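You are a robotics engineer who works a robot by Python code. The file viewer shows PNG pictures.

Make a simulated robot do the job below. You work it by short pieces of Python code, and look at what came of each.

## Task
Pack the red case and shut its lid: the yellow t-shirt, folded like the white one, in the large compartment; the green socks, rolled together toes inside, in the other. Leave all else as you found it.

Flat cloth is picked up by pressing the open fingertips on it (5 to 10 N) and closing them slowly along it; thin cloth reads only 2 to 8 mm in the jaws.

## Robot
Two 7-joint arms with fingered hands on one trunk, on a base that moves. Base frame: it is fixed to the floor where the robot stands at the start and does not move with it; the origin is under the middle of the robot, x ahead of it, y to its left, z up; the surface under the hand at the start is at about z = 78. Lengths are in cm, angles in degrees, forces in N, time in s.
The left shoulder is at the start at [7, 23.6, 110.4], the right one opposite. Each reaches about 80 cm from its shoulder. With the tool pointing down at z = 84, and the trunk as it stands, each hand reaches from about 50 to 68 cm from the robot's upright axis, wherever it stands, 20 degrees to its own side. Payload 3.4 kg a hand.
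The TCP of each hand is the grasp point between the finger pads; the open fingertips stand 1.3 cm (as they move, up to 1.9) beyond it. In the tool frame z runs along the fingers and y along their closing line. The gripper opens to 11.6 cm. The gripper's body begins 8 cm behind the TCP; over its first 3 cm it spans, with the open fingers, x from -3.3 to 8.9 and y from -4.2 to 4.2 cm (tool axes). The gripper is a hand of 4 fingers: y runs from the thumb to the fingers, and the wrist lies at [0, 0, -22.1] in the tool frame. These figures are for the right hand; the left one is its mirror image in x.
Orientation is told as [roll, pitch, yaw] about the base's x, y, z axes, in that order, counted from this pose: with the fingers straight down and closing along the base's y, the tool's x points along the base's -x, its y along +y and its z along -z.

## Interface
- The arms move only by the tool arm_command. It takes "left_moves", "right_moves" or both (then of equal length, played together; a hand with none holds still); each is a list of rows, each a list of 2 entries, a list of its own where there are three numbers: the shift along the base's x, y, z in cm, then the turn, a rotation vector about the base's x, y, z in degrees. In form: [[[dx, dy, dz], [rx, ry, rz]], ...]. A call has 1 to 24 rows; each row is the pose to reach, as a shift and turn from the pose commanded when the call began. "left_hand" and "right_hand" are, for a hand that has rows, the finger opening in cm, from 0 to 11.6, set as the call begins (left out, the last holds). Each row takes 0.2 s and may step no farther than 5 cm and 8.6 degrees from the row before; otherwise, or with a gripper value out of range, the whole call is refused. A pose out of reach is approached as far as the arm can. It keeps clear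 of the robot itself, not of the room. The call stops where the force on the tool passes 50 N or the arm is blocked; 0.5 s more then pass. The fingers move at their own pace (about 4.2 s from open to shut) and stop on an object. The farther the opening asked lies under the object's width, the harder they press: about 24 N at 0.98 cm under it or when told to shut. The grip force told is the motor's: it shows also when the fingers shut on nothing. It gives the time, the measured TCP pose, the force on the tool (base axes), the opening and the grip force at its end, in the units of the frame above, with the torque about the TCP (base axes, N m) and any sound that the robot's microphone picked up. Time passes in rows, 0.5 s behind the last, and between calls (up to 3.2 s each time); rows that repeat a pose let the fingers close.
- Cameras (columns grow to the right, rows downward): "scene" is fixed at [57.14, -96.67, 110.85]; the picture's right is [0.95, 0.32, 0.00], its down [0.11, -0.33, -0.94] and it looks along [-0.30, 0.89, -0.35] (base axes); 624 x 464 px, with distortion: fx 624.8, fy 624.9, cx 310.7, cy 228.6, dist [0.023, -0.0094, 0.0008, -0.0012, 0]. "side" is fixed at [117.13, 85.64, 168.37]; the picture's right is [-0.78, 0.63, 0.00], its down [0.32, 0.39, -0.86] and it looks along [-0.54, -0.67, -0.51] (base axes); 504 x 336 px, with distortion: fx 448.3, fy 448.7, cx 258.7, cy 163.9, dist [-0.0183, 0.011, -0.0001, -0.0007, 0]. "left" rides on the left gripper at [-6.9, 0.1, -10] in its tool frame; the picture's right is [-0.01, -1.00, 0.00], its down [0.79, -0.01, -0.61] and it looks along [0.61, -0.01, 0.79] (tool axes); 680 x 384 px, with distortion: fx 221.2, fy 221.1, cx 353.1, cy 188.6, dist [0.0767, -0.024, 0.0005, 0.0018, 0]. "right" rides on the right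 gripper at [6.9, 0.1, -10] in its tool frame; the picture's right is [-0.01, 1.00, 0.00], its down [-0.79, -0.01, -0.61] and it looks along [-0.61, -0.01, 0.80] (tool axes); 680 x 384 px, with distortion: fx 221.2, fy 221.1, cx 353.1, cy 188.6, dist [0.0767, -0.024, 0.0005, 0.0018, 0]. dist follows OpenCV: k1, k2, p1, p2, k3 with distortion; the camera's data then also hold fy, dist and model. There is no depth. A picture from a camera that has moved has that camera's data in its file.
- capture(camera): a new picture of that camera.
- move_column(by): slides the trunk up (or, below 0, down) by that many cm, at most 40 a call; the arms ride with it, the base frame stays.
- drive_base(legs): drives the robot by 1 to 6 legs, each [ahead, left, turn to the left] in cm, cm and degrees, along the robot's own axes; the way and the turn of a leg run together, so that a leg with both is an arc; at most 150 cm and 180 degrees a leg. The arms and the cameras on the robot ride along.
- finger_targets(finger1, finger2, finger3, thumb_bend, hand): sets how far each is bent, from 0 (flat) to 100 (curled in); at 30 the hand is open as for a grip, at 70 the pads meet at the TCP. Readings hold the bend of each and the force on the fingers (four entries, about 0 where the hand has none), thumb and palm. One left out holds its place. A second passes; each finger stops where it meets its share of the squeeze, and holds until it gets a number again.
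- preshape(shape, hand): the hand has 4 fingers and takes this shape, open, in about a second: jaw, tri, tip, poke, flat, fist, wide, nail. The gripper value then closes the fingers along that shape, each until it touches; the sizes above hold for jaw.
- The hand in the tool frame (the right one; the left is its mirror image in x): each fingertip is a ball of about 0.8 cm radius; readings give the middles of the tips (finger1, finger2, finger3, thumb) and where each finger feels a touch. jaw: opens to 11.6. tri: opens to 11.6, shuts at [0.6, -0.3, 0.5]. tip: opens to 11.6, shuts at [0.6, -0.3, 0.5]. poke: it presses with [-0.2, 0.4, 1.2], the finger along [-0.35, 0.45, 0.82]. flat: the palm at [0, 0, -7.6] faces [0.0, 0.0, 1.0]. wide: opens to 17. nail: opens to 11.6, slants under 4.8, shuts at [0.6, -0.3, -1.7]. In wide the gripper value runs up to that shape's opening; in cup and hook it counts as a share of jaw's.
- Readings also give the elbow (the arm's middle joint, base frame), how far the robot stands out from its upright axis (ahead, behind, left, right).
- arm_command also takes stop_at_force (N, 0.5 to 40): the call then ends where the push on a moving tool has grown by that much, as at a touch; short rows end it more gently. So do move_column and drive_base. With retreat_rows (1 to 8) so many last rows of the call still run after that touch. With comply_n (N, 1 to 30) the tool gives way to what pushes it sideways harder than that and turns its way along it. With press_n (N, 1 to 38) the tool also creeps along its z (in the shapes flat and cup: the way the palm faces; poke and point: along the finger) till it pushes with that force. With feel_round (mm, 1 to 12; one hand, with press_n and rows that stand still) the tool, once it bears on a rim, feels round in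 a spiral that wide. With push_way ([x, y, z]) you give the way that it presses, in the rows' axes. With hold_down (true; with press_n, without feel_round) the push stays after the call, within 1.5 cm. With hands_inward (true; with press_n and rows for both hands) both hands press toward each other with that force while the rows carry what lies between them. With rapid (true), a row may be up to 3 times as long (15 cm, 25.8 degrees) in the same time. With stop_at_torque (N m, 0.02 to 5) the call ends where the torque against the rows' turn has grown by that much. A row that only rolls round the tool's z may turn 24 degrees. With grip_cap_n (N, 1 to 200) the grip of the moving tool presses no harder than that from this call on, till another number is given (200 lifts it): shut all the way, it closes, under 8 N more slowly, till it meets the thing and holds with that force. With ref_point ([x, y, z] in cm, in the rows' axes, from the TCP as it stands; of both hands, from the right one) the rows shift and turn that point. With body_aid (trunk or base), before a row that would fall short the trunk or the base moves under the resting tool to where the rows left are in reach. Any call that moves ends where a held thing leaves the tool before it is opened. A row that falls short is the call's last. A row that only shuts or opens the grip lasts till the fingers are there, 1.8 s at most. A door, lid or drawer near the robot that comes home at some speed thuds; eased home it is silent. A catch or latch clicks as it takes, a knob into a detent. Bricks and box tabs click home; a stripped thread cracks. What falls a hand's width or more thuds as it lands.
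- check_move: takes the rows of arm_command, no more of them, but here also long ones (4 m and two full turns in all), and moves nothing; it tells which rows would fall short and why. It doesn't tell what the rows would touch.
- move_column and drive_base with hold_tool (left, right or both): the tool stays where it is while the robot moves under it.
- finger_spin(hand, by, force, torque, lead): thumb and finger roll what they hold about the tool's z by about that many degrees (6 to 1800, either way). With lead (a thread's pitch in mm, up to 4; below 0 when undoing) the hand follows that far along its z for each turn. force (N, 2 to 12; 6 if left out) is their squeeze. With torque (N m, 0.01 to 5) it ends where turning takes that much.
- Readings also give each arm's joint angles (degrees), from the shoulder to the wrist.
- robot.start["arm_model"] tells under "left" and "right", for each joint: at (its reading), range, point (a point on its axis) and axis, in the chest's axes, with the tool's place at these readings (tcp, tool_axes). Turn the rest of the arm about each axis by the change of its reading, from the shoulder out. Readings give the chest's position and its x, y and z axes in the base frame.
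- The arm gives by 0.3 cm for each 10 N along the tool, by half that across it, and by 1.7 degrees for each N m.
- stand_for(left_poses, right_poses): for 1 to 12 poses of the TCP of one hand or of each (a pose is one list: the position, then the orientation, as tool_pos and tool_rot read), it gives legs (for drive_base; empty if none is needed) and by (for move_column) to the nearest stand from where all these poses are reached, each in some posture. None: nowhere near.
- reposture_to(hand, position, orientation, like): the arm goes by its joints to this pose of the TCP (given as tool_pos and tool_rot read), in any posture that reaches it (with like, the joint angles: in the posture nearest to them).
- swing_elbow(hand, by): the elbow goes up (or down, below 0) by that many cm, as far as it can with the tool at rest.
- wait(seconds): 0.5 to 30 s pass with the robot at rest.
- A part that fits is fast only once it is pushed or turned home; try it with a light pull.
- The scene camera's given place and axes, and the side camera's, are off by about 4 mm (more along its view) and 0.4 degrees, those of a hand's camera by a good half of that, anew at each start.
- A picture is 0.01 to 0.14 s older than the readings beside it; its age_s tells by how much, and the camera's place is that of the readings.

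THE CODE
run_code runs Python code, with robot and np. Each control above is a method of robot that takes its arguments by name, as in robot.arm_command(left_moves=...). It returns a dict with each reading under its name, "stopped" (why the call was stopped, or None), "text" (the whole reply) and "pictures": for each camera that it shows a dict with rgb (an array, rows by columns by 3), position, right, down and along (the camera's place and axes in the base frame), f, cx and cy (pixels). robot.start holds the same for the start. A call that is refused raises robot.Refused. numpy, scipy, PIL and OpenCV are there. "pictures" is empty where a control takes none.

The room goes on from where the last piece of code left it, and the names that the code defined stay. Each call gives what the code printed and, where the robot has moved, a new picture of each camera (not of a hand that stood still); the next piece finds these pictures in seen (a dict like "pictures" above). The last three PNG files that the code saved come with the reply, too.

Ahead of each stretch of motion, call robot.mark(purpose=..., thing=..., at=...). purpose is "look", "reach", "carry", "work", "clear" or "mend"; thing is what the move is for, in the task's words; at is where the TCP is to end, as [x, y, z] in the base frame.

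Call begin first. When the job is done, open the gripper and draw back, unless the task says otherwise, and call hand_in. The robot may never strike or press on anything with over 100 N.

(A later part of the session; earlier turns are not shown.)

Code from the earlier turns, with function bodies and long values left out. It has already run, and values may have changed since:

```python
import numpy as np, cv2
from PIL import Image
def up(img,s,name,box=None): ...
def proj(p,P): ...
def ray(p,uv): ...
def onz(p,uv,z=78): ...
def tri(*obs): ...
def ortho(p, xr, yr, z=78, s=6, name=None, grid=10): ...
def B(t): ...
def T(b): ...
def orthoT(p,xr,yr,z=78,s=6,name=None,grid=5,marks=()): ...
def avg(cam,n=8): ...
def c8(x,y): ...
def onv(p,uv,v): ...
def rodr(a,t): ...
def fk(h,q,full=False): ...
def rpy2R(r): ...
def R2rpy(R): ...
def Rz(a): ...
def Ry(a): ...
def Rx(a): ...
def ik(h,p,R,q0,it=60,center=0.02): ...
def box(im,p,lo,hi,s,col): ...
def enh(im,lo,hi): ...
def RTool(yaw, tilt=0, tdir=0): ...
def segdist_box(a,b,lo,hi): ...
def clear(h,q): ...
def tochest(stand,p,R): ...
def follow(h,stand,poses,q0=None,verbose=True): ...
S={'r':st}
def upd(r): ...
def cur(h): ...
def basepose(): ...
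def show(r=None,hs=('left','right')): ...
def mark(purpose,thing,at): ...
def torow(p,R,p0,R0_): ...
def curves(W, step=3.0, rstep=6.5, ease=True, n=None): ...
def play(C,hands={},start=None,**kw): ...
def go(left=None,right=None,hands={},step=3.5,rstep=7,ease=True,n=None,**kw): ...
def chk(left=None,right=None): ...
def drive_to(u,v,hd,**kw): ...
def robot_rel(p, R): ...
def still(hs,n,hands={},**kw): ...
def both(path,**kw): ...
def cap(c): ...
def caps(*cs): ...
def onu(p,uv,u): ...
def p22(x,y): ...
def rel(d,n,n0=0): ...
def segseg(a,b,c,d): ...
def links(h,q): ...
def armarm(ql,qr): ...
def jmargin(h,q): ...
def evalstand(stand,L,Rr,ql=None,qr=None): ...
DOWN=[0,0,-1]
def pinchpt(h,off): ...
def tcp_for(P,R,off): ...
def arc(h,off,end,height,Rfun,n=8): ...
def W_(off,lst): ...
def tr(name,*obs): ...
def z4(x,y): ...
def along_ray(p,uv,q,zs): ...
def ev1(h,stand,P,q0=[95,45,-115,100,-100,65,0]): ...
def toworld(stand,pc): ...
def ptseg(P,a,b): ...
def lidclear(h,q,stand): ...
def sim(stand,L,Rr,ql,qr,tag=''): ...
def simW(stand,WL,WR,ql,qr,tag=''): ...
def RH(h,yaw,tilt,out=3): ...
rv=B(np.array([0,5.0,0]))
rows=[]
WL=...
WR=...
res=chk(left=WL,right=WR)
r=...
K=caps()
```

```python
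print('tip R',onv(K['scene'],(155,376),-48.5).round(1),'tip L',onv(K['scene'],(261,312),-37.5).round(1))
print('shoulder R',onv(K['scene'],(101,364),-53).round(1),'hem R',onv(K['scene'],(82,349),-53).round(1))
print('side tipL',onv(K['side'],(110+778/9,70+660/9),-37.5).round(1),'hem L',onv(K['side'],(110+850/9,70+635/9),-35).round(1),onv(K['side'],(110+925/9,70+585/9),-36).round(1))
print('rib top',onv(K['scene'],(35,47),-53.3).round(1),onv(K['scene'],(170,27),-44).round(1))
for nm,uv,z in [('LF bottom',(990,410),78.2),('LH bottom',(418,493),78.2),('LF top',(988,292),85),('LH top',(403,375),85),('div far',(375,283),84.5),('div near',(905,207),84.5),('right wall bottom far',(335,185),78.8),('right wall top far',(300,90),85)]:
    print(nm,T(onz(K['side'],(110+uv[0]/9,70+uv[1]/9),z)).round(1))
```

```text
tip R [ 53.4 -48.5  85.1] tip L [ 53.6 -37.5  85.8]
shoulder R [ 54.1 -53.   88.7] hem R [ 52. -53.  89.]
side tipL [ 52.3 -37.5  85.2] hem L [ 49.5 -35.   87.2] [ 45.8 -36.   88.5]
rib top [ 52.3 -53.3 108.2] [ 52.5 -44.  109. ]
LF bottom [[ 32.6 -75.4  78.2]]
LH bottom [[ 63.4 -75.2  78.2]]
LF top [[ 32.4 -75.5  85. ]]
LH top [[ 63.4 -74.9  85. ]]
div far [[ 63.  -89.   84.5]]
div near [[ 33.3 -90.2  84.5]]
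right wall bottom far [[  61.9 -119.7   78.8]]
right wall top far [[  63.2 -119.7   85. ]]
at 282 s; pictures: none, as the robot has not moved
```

```python
mark('carry','yellow t-shirt',(50,-111.7,111.7))
r=upd(robot.move_column(by=4.0))
r=drive_to(10,-103.7,0);show();print(r['stopped'])
K=caps()
up(K['side']['rgb'],9,'side.png',(90,20,240,130))
Image.fromarray(np.vstack([cv2.resize(K[h]['rgb'],None,fx=1.8,fy=1.8,interpolation=cv2.INTER_CUBIC) for h in ('left','right')])).save('hands.png')
a=orthoT(K['left'],(24,72),(-128,-70),z=85,s=12,grid=2);b=orthoT(K['right'],(24,72),(-128,-70),z=85,s=12,grid=2)
Image.fromarray(np.hstack([a,b])).save('or.png')
```

```text
t 291.3 stopped stopped in leg 1: the robot was blocked (the scanner: something stands in the base's way); the commanded pose is now the measured one base [ 10.5 -98.3   0.2 121.8]
  left [ 50.93 -92.59 111.69] rpy [-10.1   2.9  89.8] F [ 0.3 -0.1 -0.3] w 0.16 g 24.1 ff [0.0, 0.1, 0.1, 0.0, 0.0, 0.1] q [107  34 -85 115 -81  93  82] el [ 40. -62. 129.]
  right [  50.92 -105.97  111.73] rpy [-9.9 -3.  90.5] F [-0.   0.3 -0.1] w 0.23 g 24.3 ff [0.0, 0.0, 0.0, 0.0, 0.0, 0.0] q [109  38 -87 117 -79  91  80] el [  39. -136.  130.]
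stopped in leg 1: the robot was blocked (the scanner: something stands in the base's way); the commanded pose is now the measured one
at 291 s; pictures: scene, right, left, side, side.png, hands.png, or.png
```

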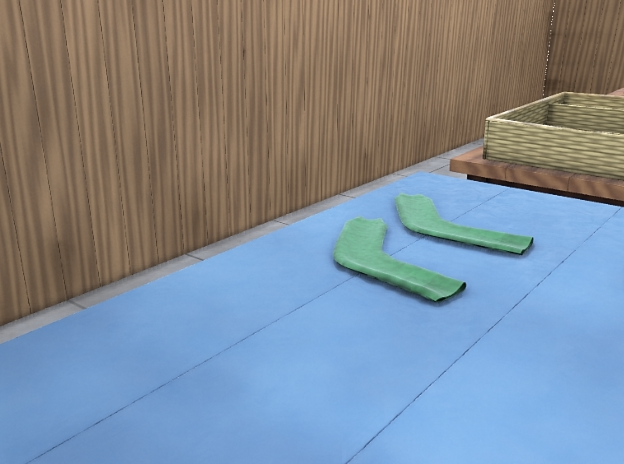

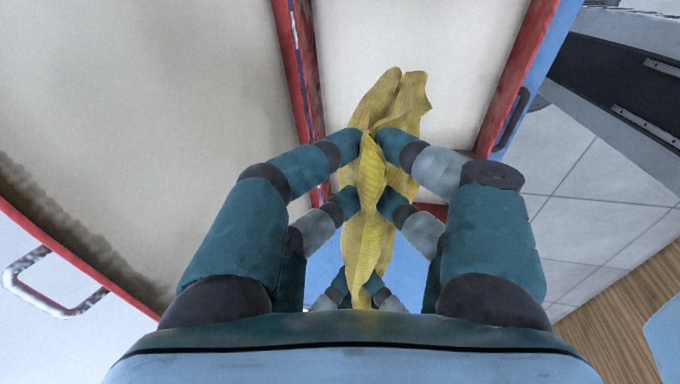

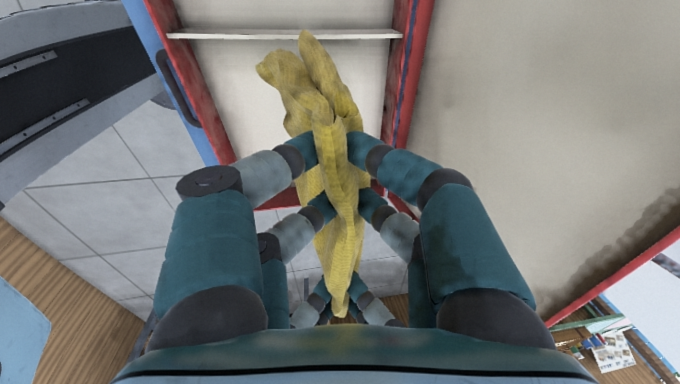

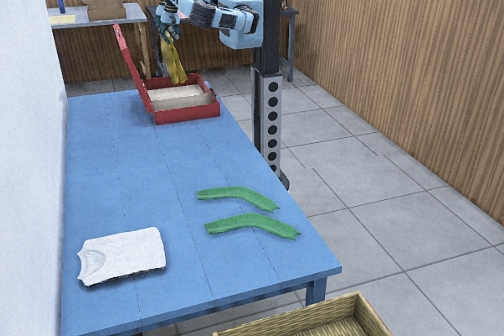

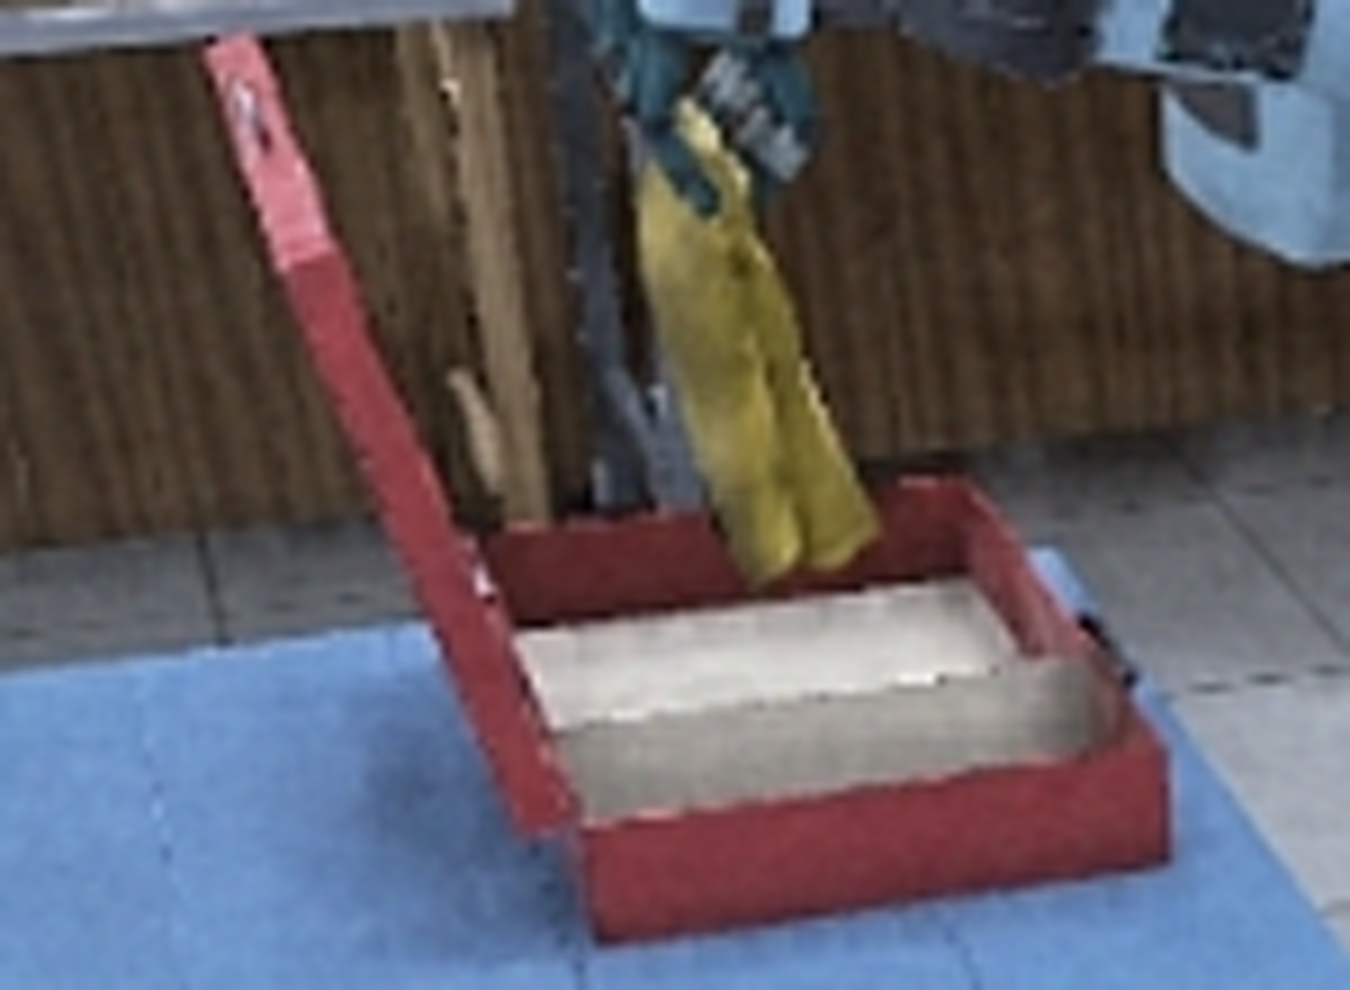

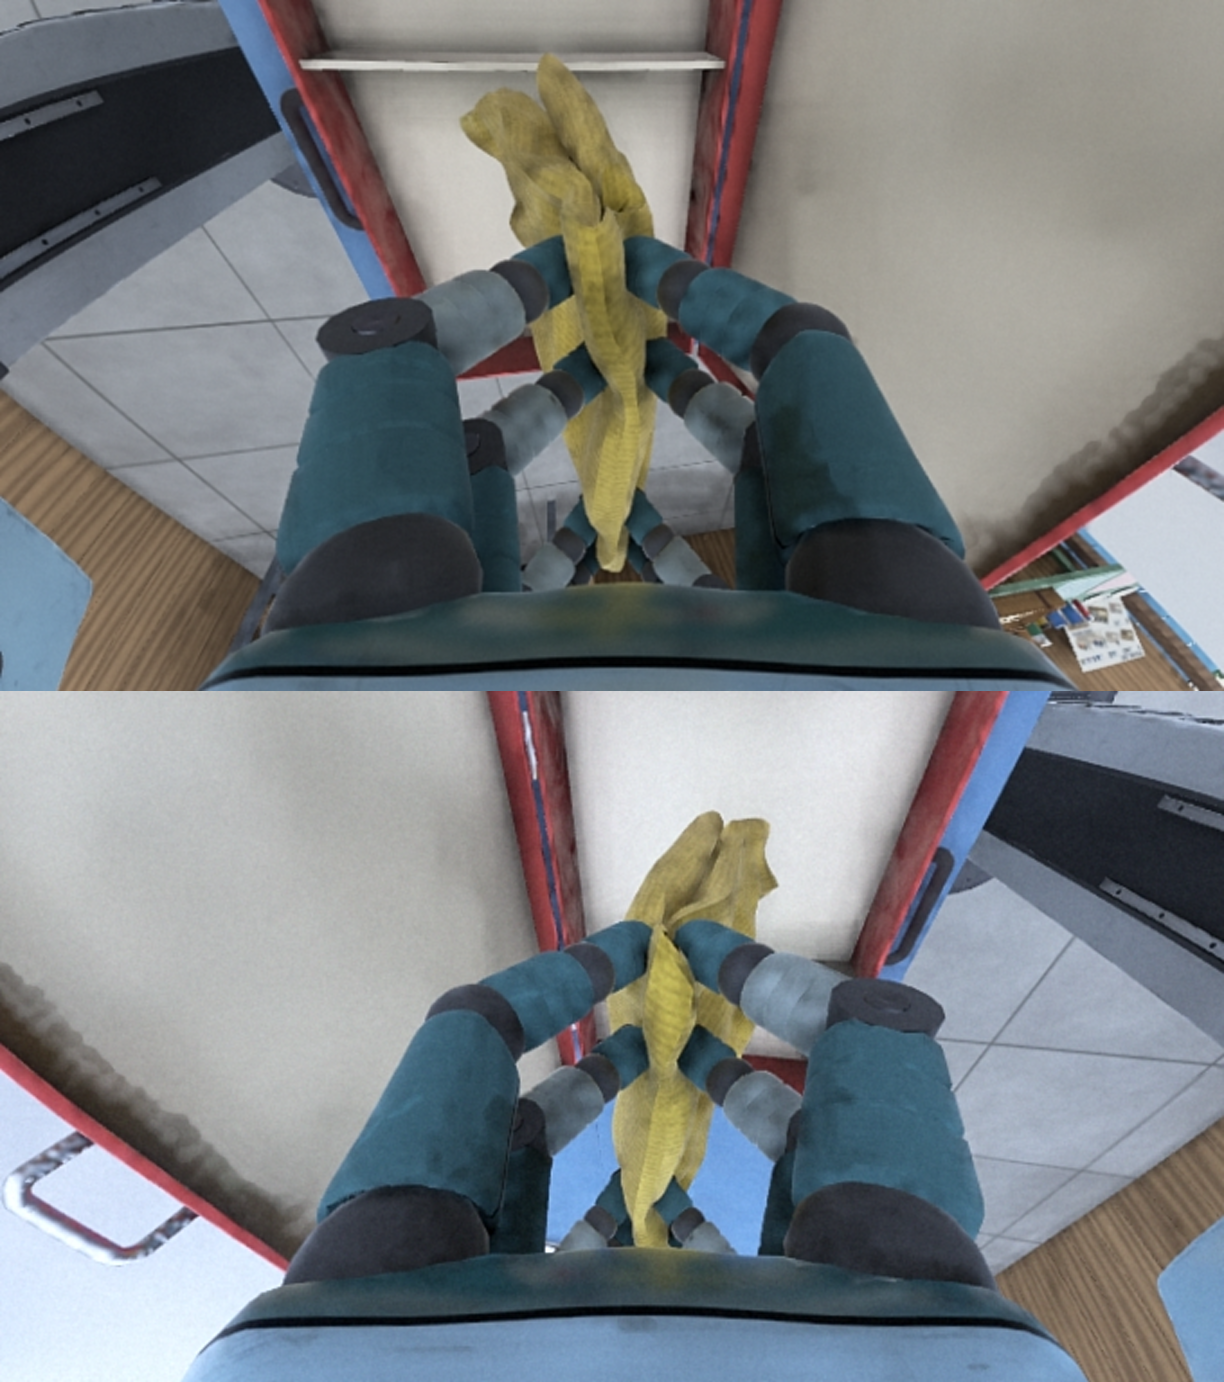

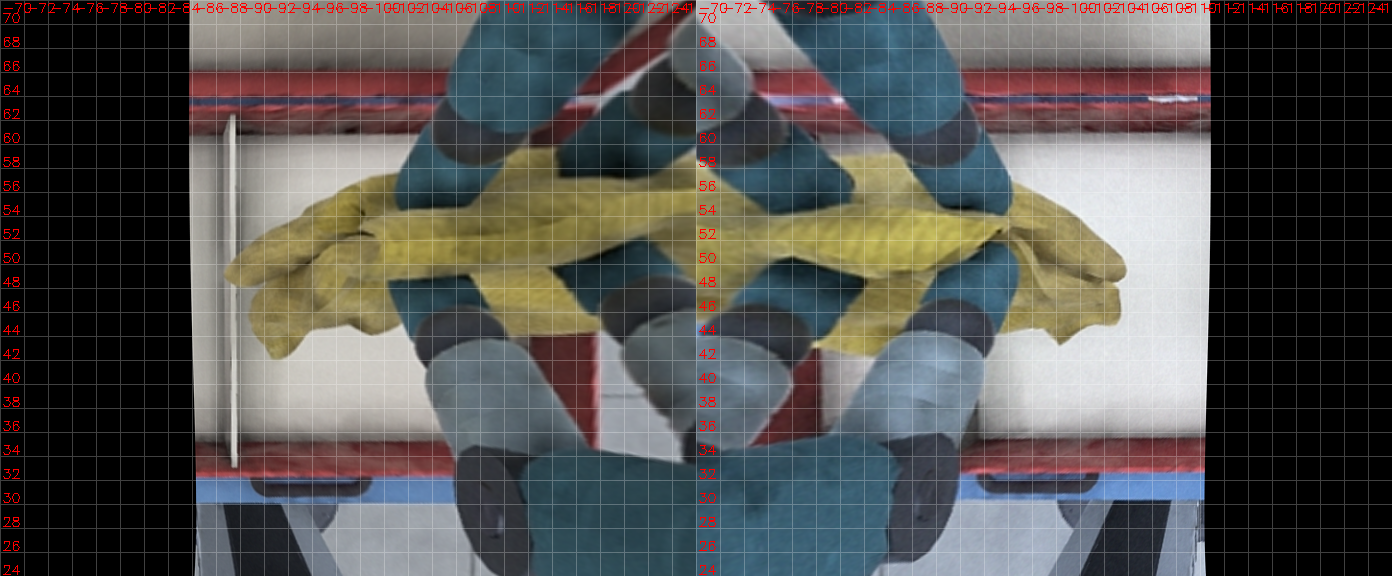

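```python
print(S['r']['text'][:200]);print([l for l in S['r']['text'].split('\n') if 'sound' in l or 'heard' in l])
up(K['left']['rgb'],4,'l1.png',(130,0,450,230))
up(K['right']['rgb'],4,'r1.png',(260,0,580,240))
print(T(K['left']['position']),T(K['right']['position']))
```

```text
t: 291.3
left_tool_pos: [16.92, -104.31, 111.69]
left_tool_rot: [-10.1, 2.9, 70.2]
left_contact_force: [0.2, -0.2, -0.3]
left_wrist_torque: [0.0, 0.11, -0.08]
left_gripper_width: 0.16
left_grasp_force
[]
[ 49.11386965 -85.22269538 121.14      ] [  49.18889336 -113.48512577  121.2       ]
at 291 s; pictures: l1.png, r1.png
```

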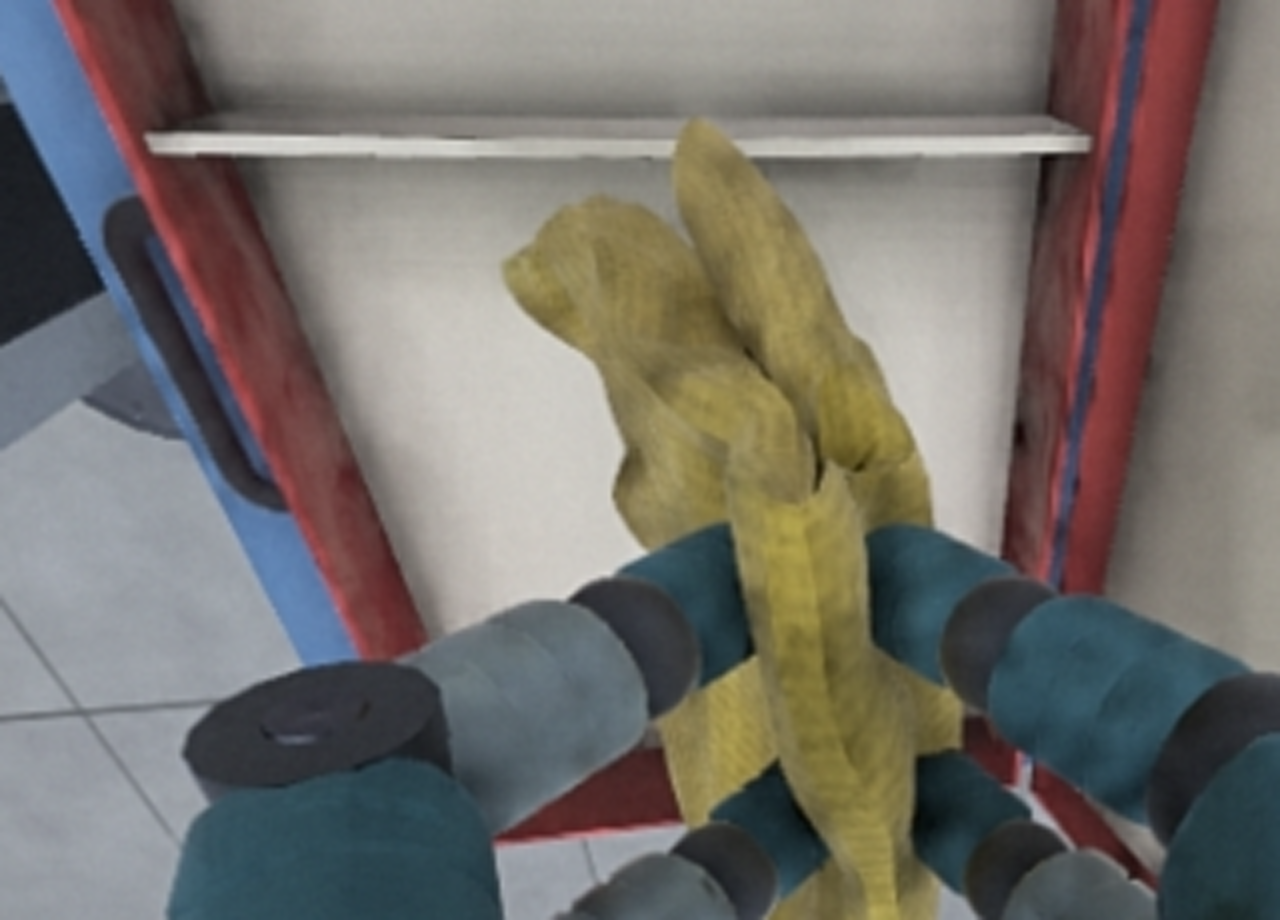

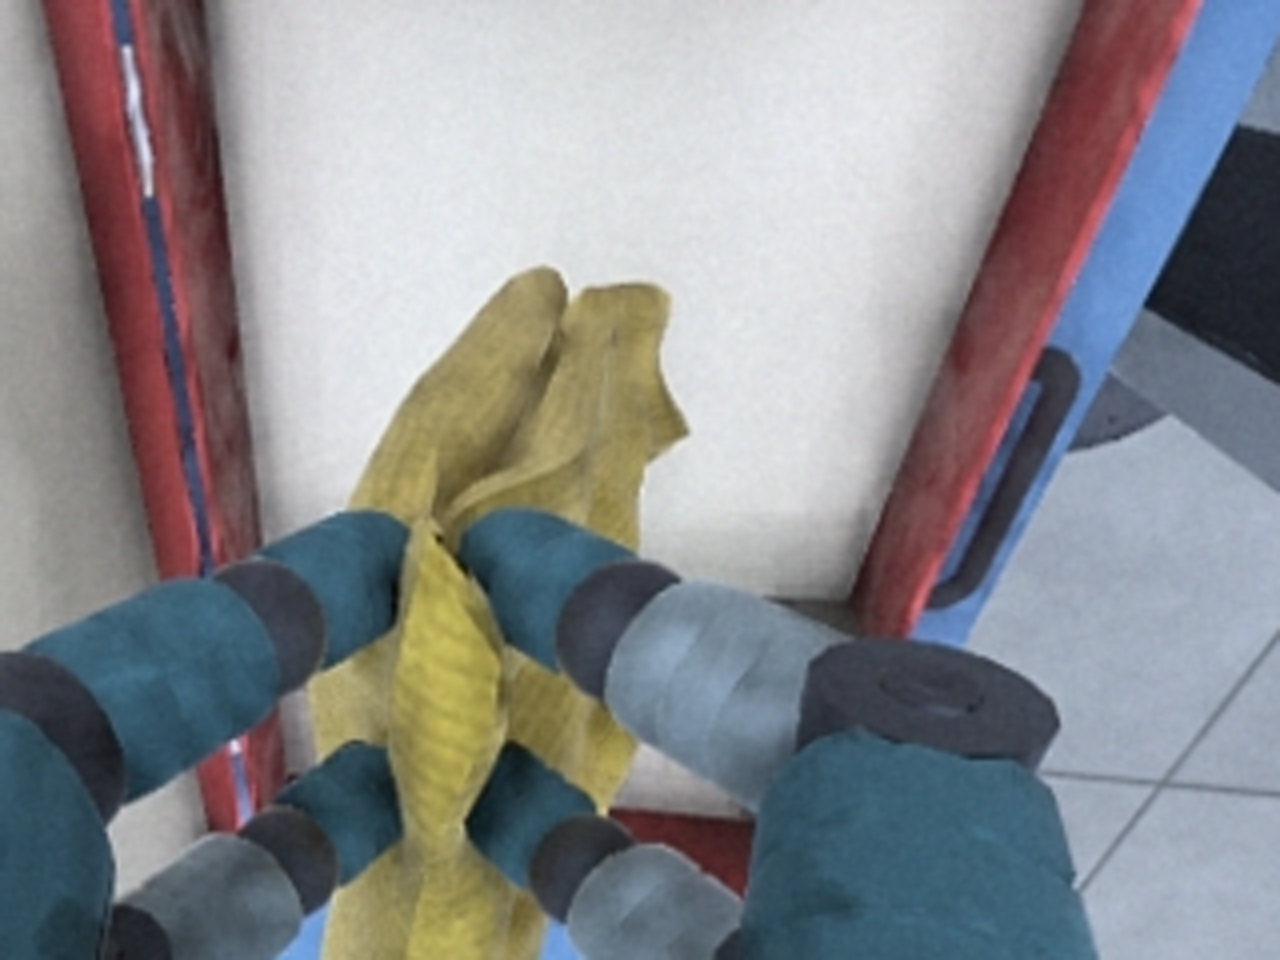

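```python
Lp=lambda x,y:(130+x/4-0.375,y/4-0.375);Rp_=lambda x,y:(260+x/4-0.375,y/4-0.375)
for z in (78.5,79,79.5):
    print('floor z',z,'front',T(onz(K['left'],Lp(330,395),z)).round(1),T(onz(K['right'],Rp_(960,310),z)).round(1),'far',T(onz(K['left'],Lp(1022,350),z)).round(1),T(onz(K['right'],Rp_(233,270),z)).round(1),
      'right',T(onz(K['left'],Lp(650,747),z)).round(1),'div',T(onz(K['right'],Rp_(820,598),z)).round(1),T(onz(K['left'],Lp(600,118),z)).round(1),'leftwall',T(onz(K['right'],Rp_(680,813),z)).round(1))
for z in (84,84.5,85):
    print('rim z',z,'front out',T(onz(K['left'],Lp(215,350),z)).round(1),T(onz(K['right'],Rp_(1075,280),z)).round(1),'far out',T(onz(K['left'],Lp(1082,340),z)).round(1),'right out',T(onz(K['left'],Lp(600,832),z)).round(1),'div ends',T(onz(K['left'],Lp(148,143),z)).round(1),T(onz(K['left'],Lp(1091,145),z)).round(1))
tr('handle end L',(K['left'],Lp(122,215)),(K['right'],Rp_(950,592)))
tr('handle end R',(K['left'],Lp(255,490)),(K['right'],Rp_(1062,365)))
up(K['right']['rgb'],5,'r1.png',(0,170,220,340));up(K['left']['rgb'],5,'l1.png',(500,170,680,384))
```

```text
floor z 78.5 front [[ 32.7 -98.9  78.5]] [[  33.1 -103.1   78.5]] far [[ 62.9 -97.9  78.5]] [[  63.  -104.    78.5]] right [[  42.4 -119.4   78.5]] div [[ 34.2 -90.1  78.5]] [[ 45.6 -89.3  78.5]] leftwall [[ 37.6 -74.5  78.5]]
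floor z 79 front [[ 32.9 -98.7  79. ]] [[  33.3 -103.2   79. ]] far [[ 62.8 -97.7  79. ]] [[  62.9 -104.1   79. ]] right [[  42.5 -119.    79. ]] div [[ 34.4 -90.3  79. ]] [[ 45.6 -89.3  79. ]] leftwall [[ 37.7 -75.   79. ]]
floor z 79.5 front [[ 33.1 -98.5  79.5]] [[  33.5 -103.3   79.5]] far [[ 62.6 -97.6  79.5]] [[  62.7 -104.3   79.5]] right [[  42.5 -118.6   79.5]] div [[ 34.5 -90.6  79.5]] [[ 45.7 -89.2  79.5]] leftwall [[ 37.9 -75.5  79.5]]
rim z 84 front out [[ 31.8 -95.5  84. ]] [[  32.1 -105.4   84. ]] far out [[ 63.6 -96.   84. ]] right out [[  39.7 -120.6   84. ]] div ends [[ 32.6 -89.7  84. ]] [[ 62.9 -89.6  84. ]]
rim z 84.5 front out [[ 32.1 -95.4  84.5]] [[  32.3 -105.5   84.5]] far out [[ 63.4 -95.8  84.5]] right out [[  39.8 -120.2   84.5]] div ends [[ 32.8 -89.6  84.5]] [[ 62.7 -89.5  84.5]]
rim z 85 front out [[ 32.3 -95.2  85. ]] [[  32.6 -105.6   85. ]] far out [[ 63.3 -95.7  85. ]] right out [[  39.9 -119.7   85. ]] div ends [[ 33.1 -89.5  85. ]] [[ 62.5 -89.5  85. ]]
handle end L [ 29.7 -92.   80.9] [0.16, 0.16]
handle end R [  29.6 -101.8   80.9] [0.16, 0.16]
at 291 s; pictures: r1.png, l1.png
```

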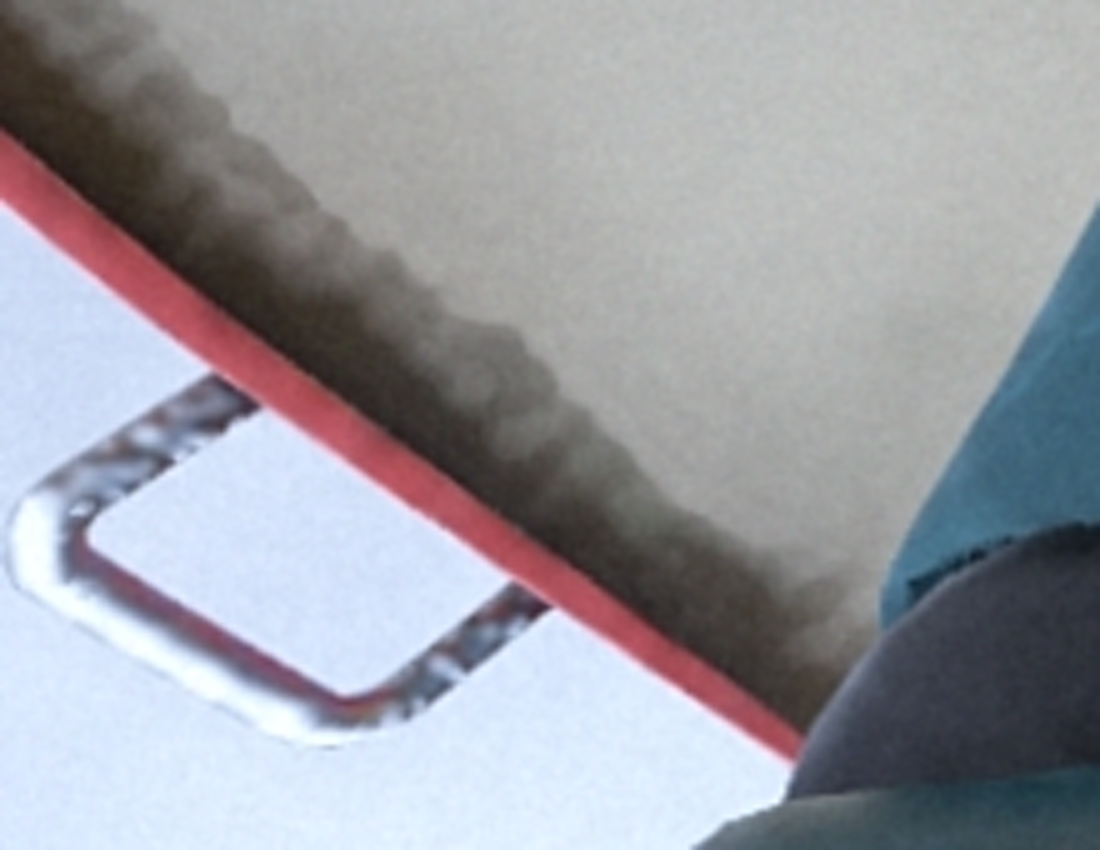

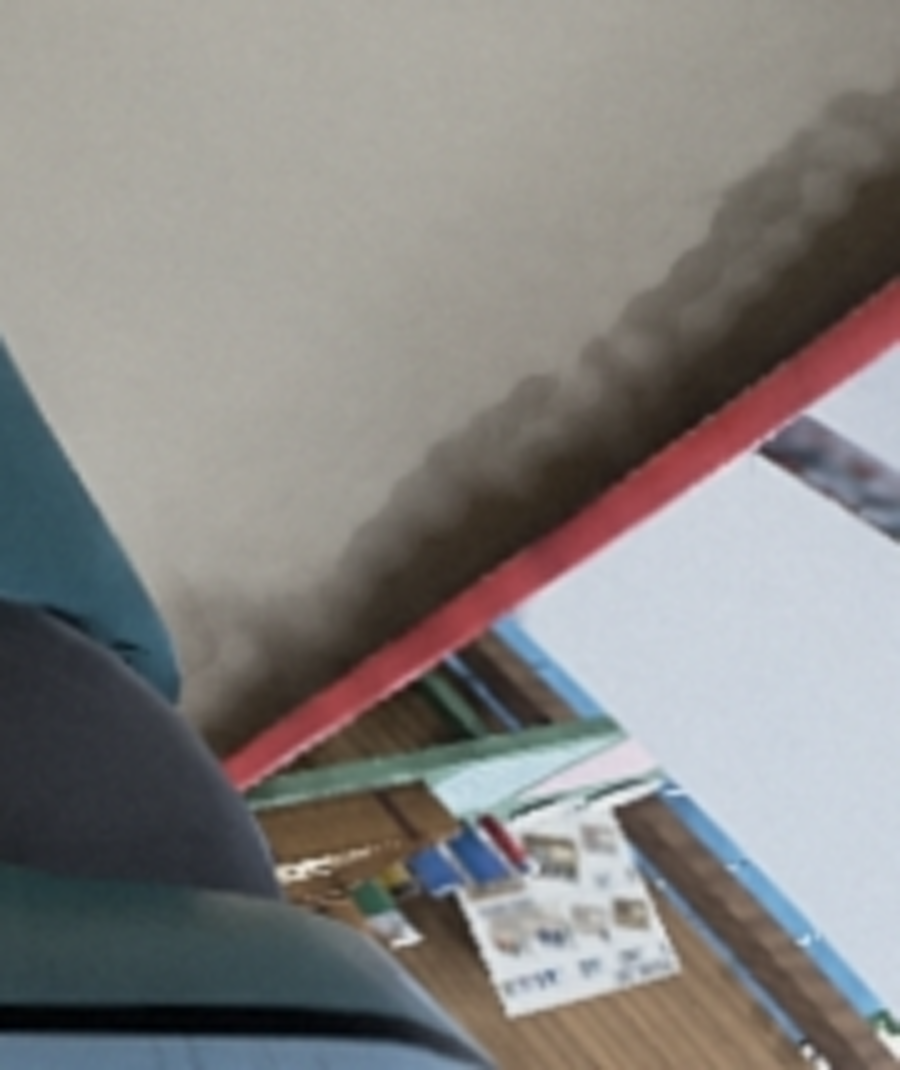

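```python
WL=[((57.5,-97.2,110.8),RH('left',90,10)),((60.6,-98.5,107),RH('left',90,10)),((60.8,-98.5,102.2),RH('left',90,10))]
WR=[((57.5,-110.6,110.8),RH('right',90,10)),((60.6,-111.9,107),RH('right',90,10)),((60.8,-111.9,102.2),RH('right',90,10))]
r=S['r'];a,b=simW(basepose(),[cur('left')]+WL,[cur('right')]+WR,np.array(r['left_joint angles']),np.array(r['right_joint angles']))
PP=[((59.6,100.7),10),((57.0,99.3),10),((51.5,95.5),10),((44.5,89.5),8),((39.5,85.0),4),((37.9,82.6),0)]
WL2=[((u,-98.5,z),RH('left',90,t)) for (u,z),t in PP];WR2=[((u,-111.9,z),RH('right',90,t)) for (u,z),t in PP]
simW(basepose(),[WL[-1]]+WL2,[WR[-1]]+WR2,a,b)
res=chk(left=WL+WL2,right=WR+WR2)
if 'every row' in res['text']:
    mark('carry','yellow t-shirt',WR2[-1][0])
    r=go(left=WL,right=WR,step=2.0);show()
K=caps()
up(K['side']['rgb'],9,'side.png',(90,20,240,130))
Image.fromarray(np.vstack([cv2.resize(K[h]['rgb'],None,fx=1.8,fy=1.8,interpolation=cv2.INTER_CUBIC) for h in ('left','right')])).save('hands.png')
```

```text
err 0.0 0.0 chest 14.8 15.0 armarm 3.7 lid 3.8 3.9 q [100  16 -98  87 -89  79  71] [ 98  43 -96 103 -91  80  61]
 err 0.0 0.1 chest 8.5 8.1 armarm 3.7 lid 4.1 4.2 q [  69   19 -106  117 -119   77  103] [  61   54 -101  134 -126   75   85]
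every row is in reach
left fingertips at the last pose, as now bent (base frame): [[1.5, -103.1, 82.1], [0.9, -106.9, 82.2], [2.7, -107.6, 82.1], [3.4, -103.9, 82.1]]
right fingertips at the last pose, as now bent (base frame): [[-4.1, -119.3, 82.2], [-3.0, -115.7, 82.4], [-1.1, -116.3, 82.3], [-2.3, -119.8, 82.1]]
t 294.5 stopped None base [ 10.5 -98.3   0.2 121.8]
  left [ 60.83 -98.57 102.22] rpy [-10.1   2.9  89.8] F [-0.2  0.2  0. ] w 0.16 g 24.1 ff [0.0, 0.0, 0.1, 0.0, 0.0, 0.1] q [ 96  17 -93  89 -93  83  72] el [ 44. -70. 125.]
  right [  60.83 -111.94  102.19] rpy [-9.9 -3.1 90.5] F [-0.   0.4 -0.4] w 0.23 g 23.8 ff [0.1, 0.1, 0.1, 0.1, 0.0, 0.0] q [ 97  42 -94 103 -92  82  61] el [  39. -138.  124.]
at 295 s; pictures: scene, right, left, side, side.png, hands.png
```

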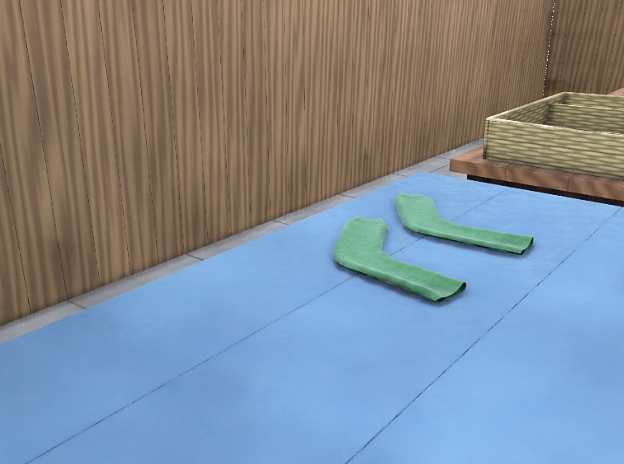

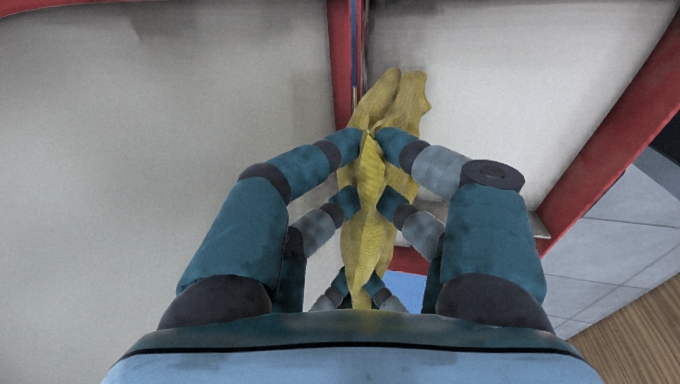

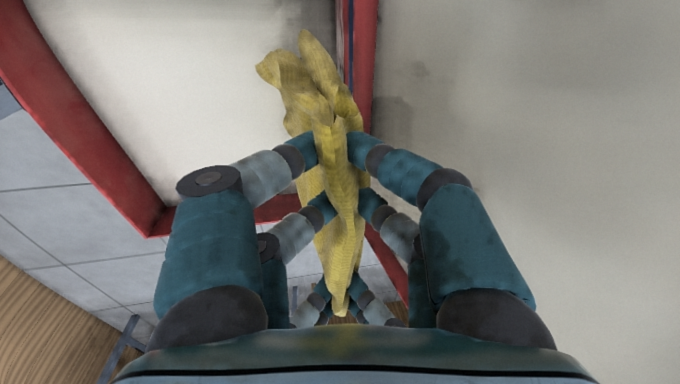

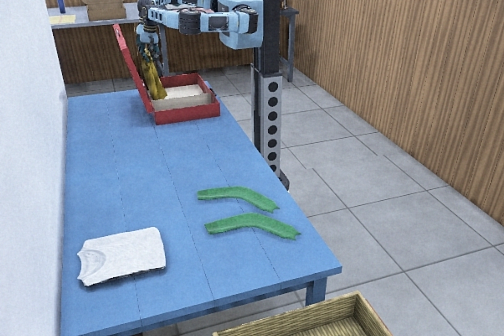

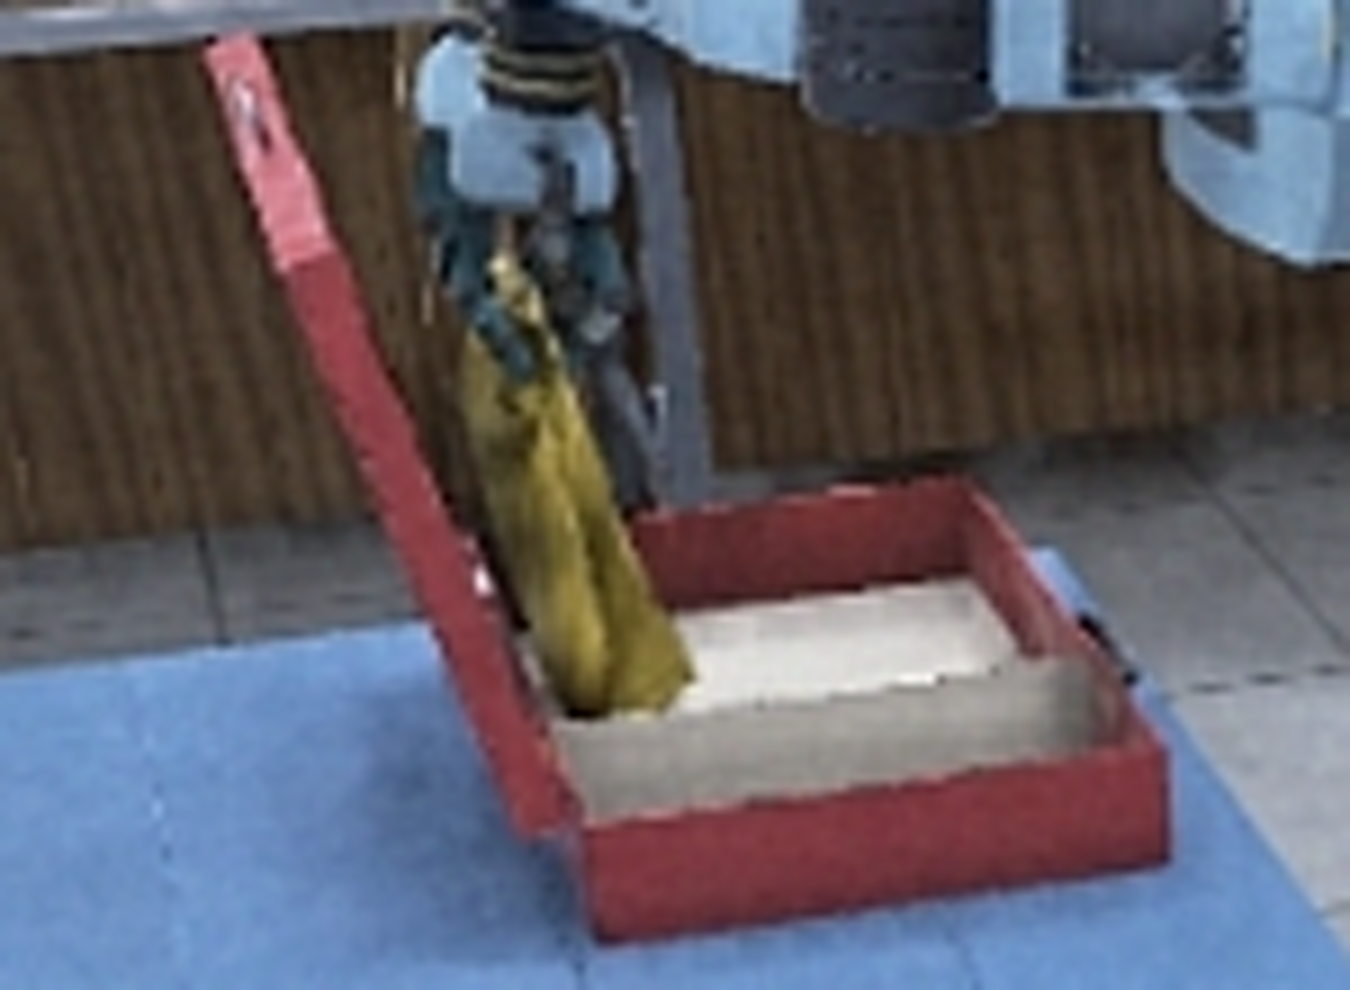

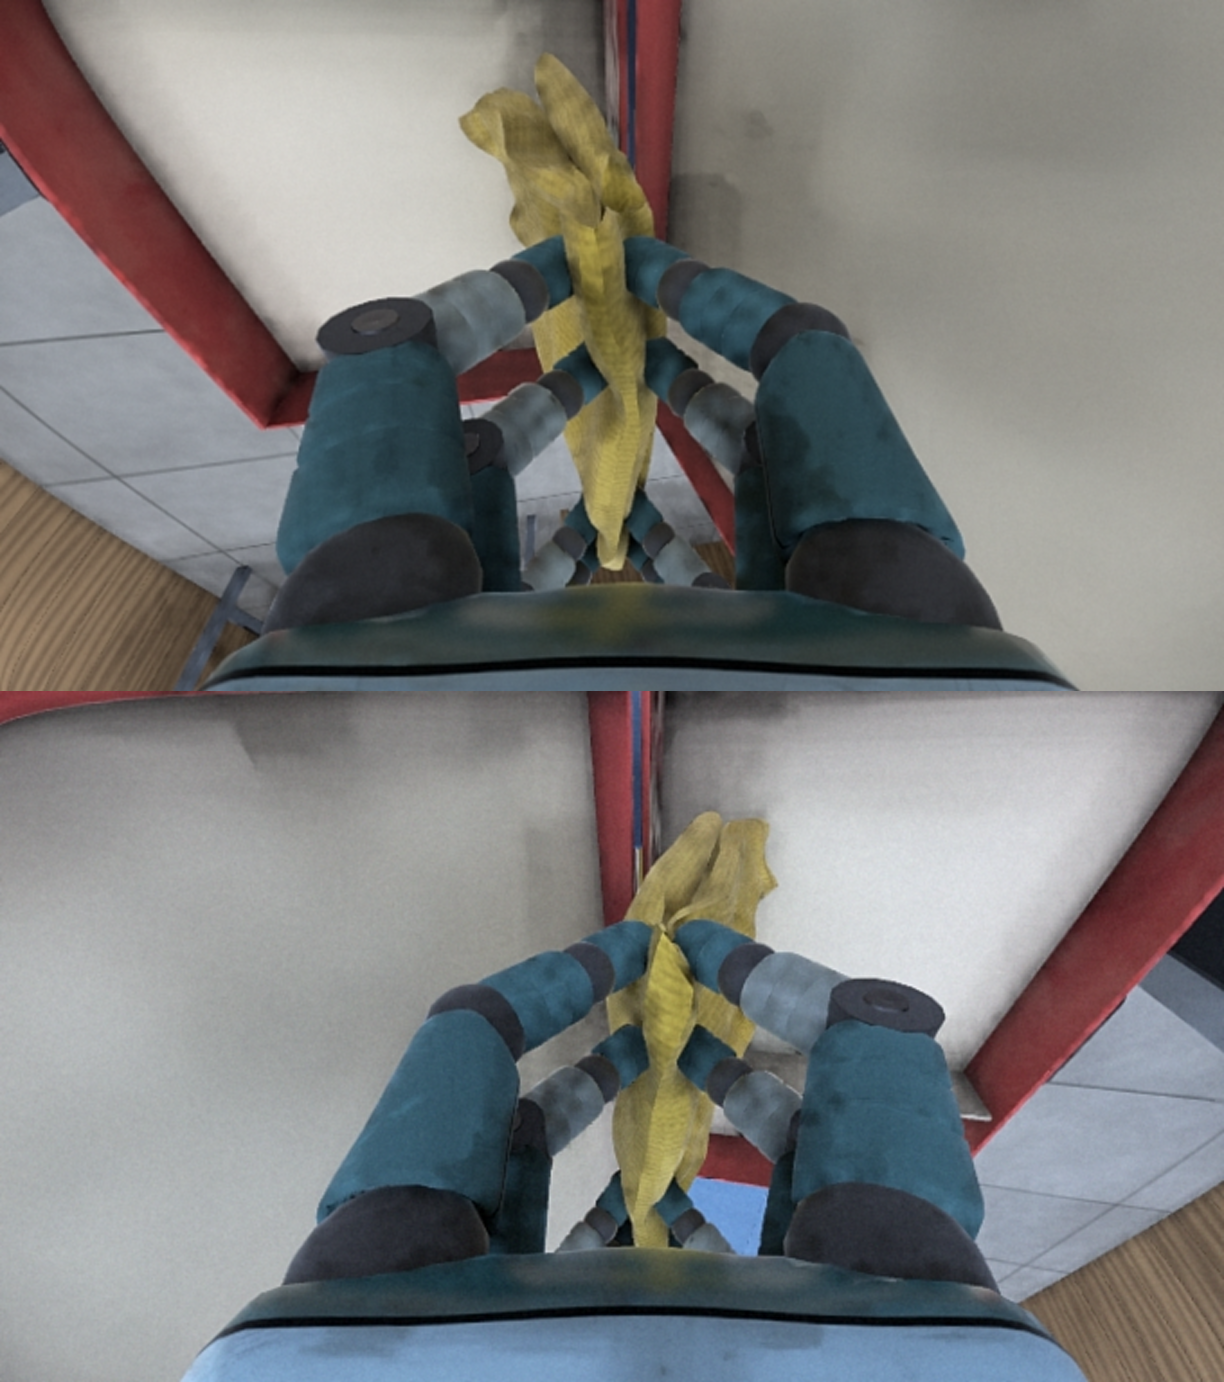

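```python
PP=[((60.5,101.1),10),((58.9,100.2),10),((56.3,98.9),10),((51.2,95.2),10),((44.5,89.7),8),((39.6,85.2),4),((37.9,82.8),0)]
WL2=[((u,-98.5,z),RH('left',90,t)) for (u,z),t in PP];WR2=[((u,-111.9,z),RH('right',90,t)) for (u,z),t in PP]
r=go(left=WL2,right=WR2,step=1.5);show()
K=caps()
up(K['side']['rgb'],9,'side.png',(90,20,240,130))
Image.fromarray(np.vstack([cv2.resize(K[h]['rgb'],None,fx=1.8,fy=1.8,interpolation=cv2.INTER_CUBIC) for h in ('left','right')])).save('hands.png')
```

```text
t 300.8 stopped None base [ 10.5 -98.3   0.2 121.8]
  left [ 37.89 -98.44  82.78] rpy [-0.2  3.3 89.7] F [ 0.8 -0.   0.6] w 0.16 g 24.6 ff [0.1, 0.0, 0.0, 0.1, 0.1, 0.1] q [  78   18 -113  119 -115   70  106] el [ 43. -69. 115.]
  right [  37.86 -111.84   82.8 ] rpy [-0.4 -2.9 89.9] F [0.6 0.6 0.3] w 0.23 g 24.2 ff [0.1, 0.1, 0.0, 0.0, 0.1, 0.0] q [  76   50 -116  134 -124   69   92] el [  36. -141.  116.]
at 301 s; pictures: scene, right, left, side, side.png, hands.png
```

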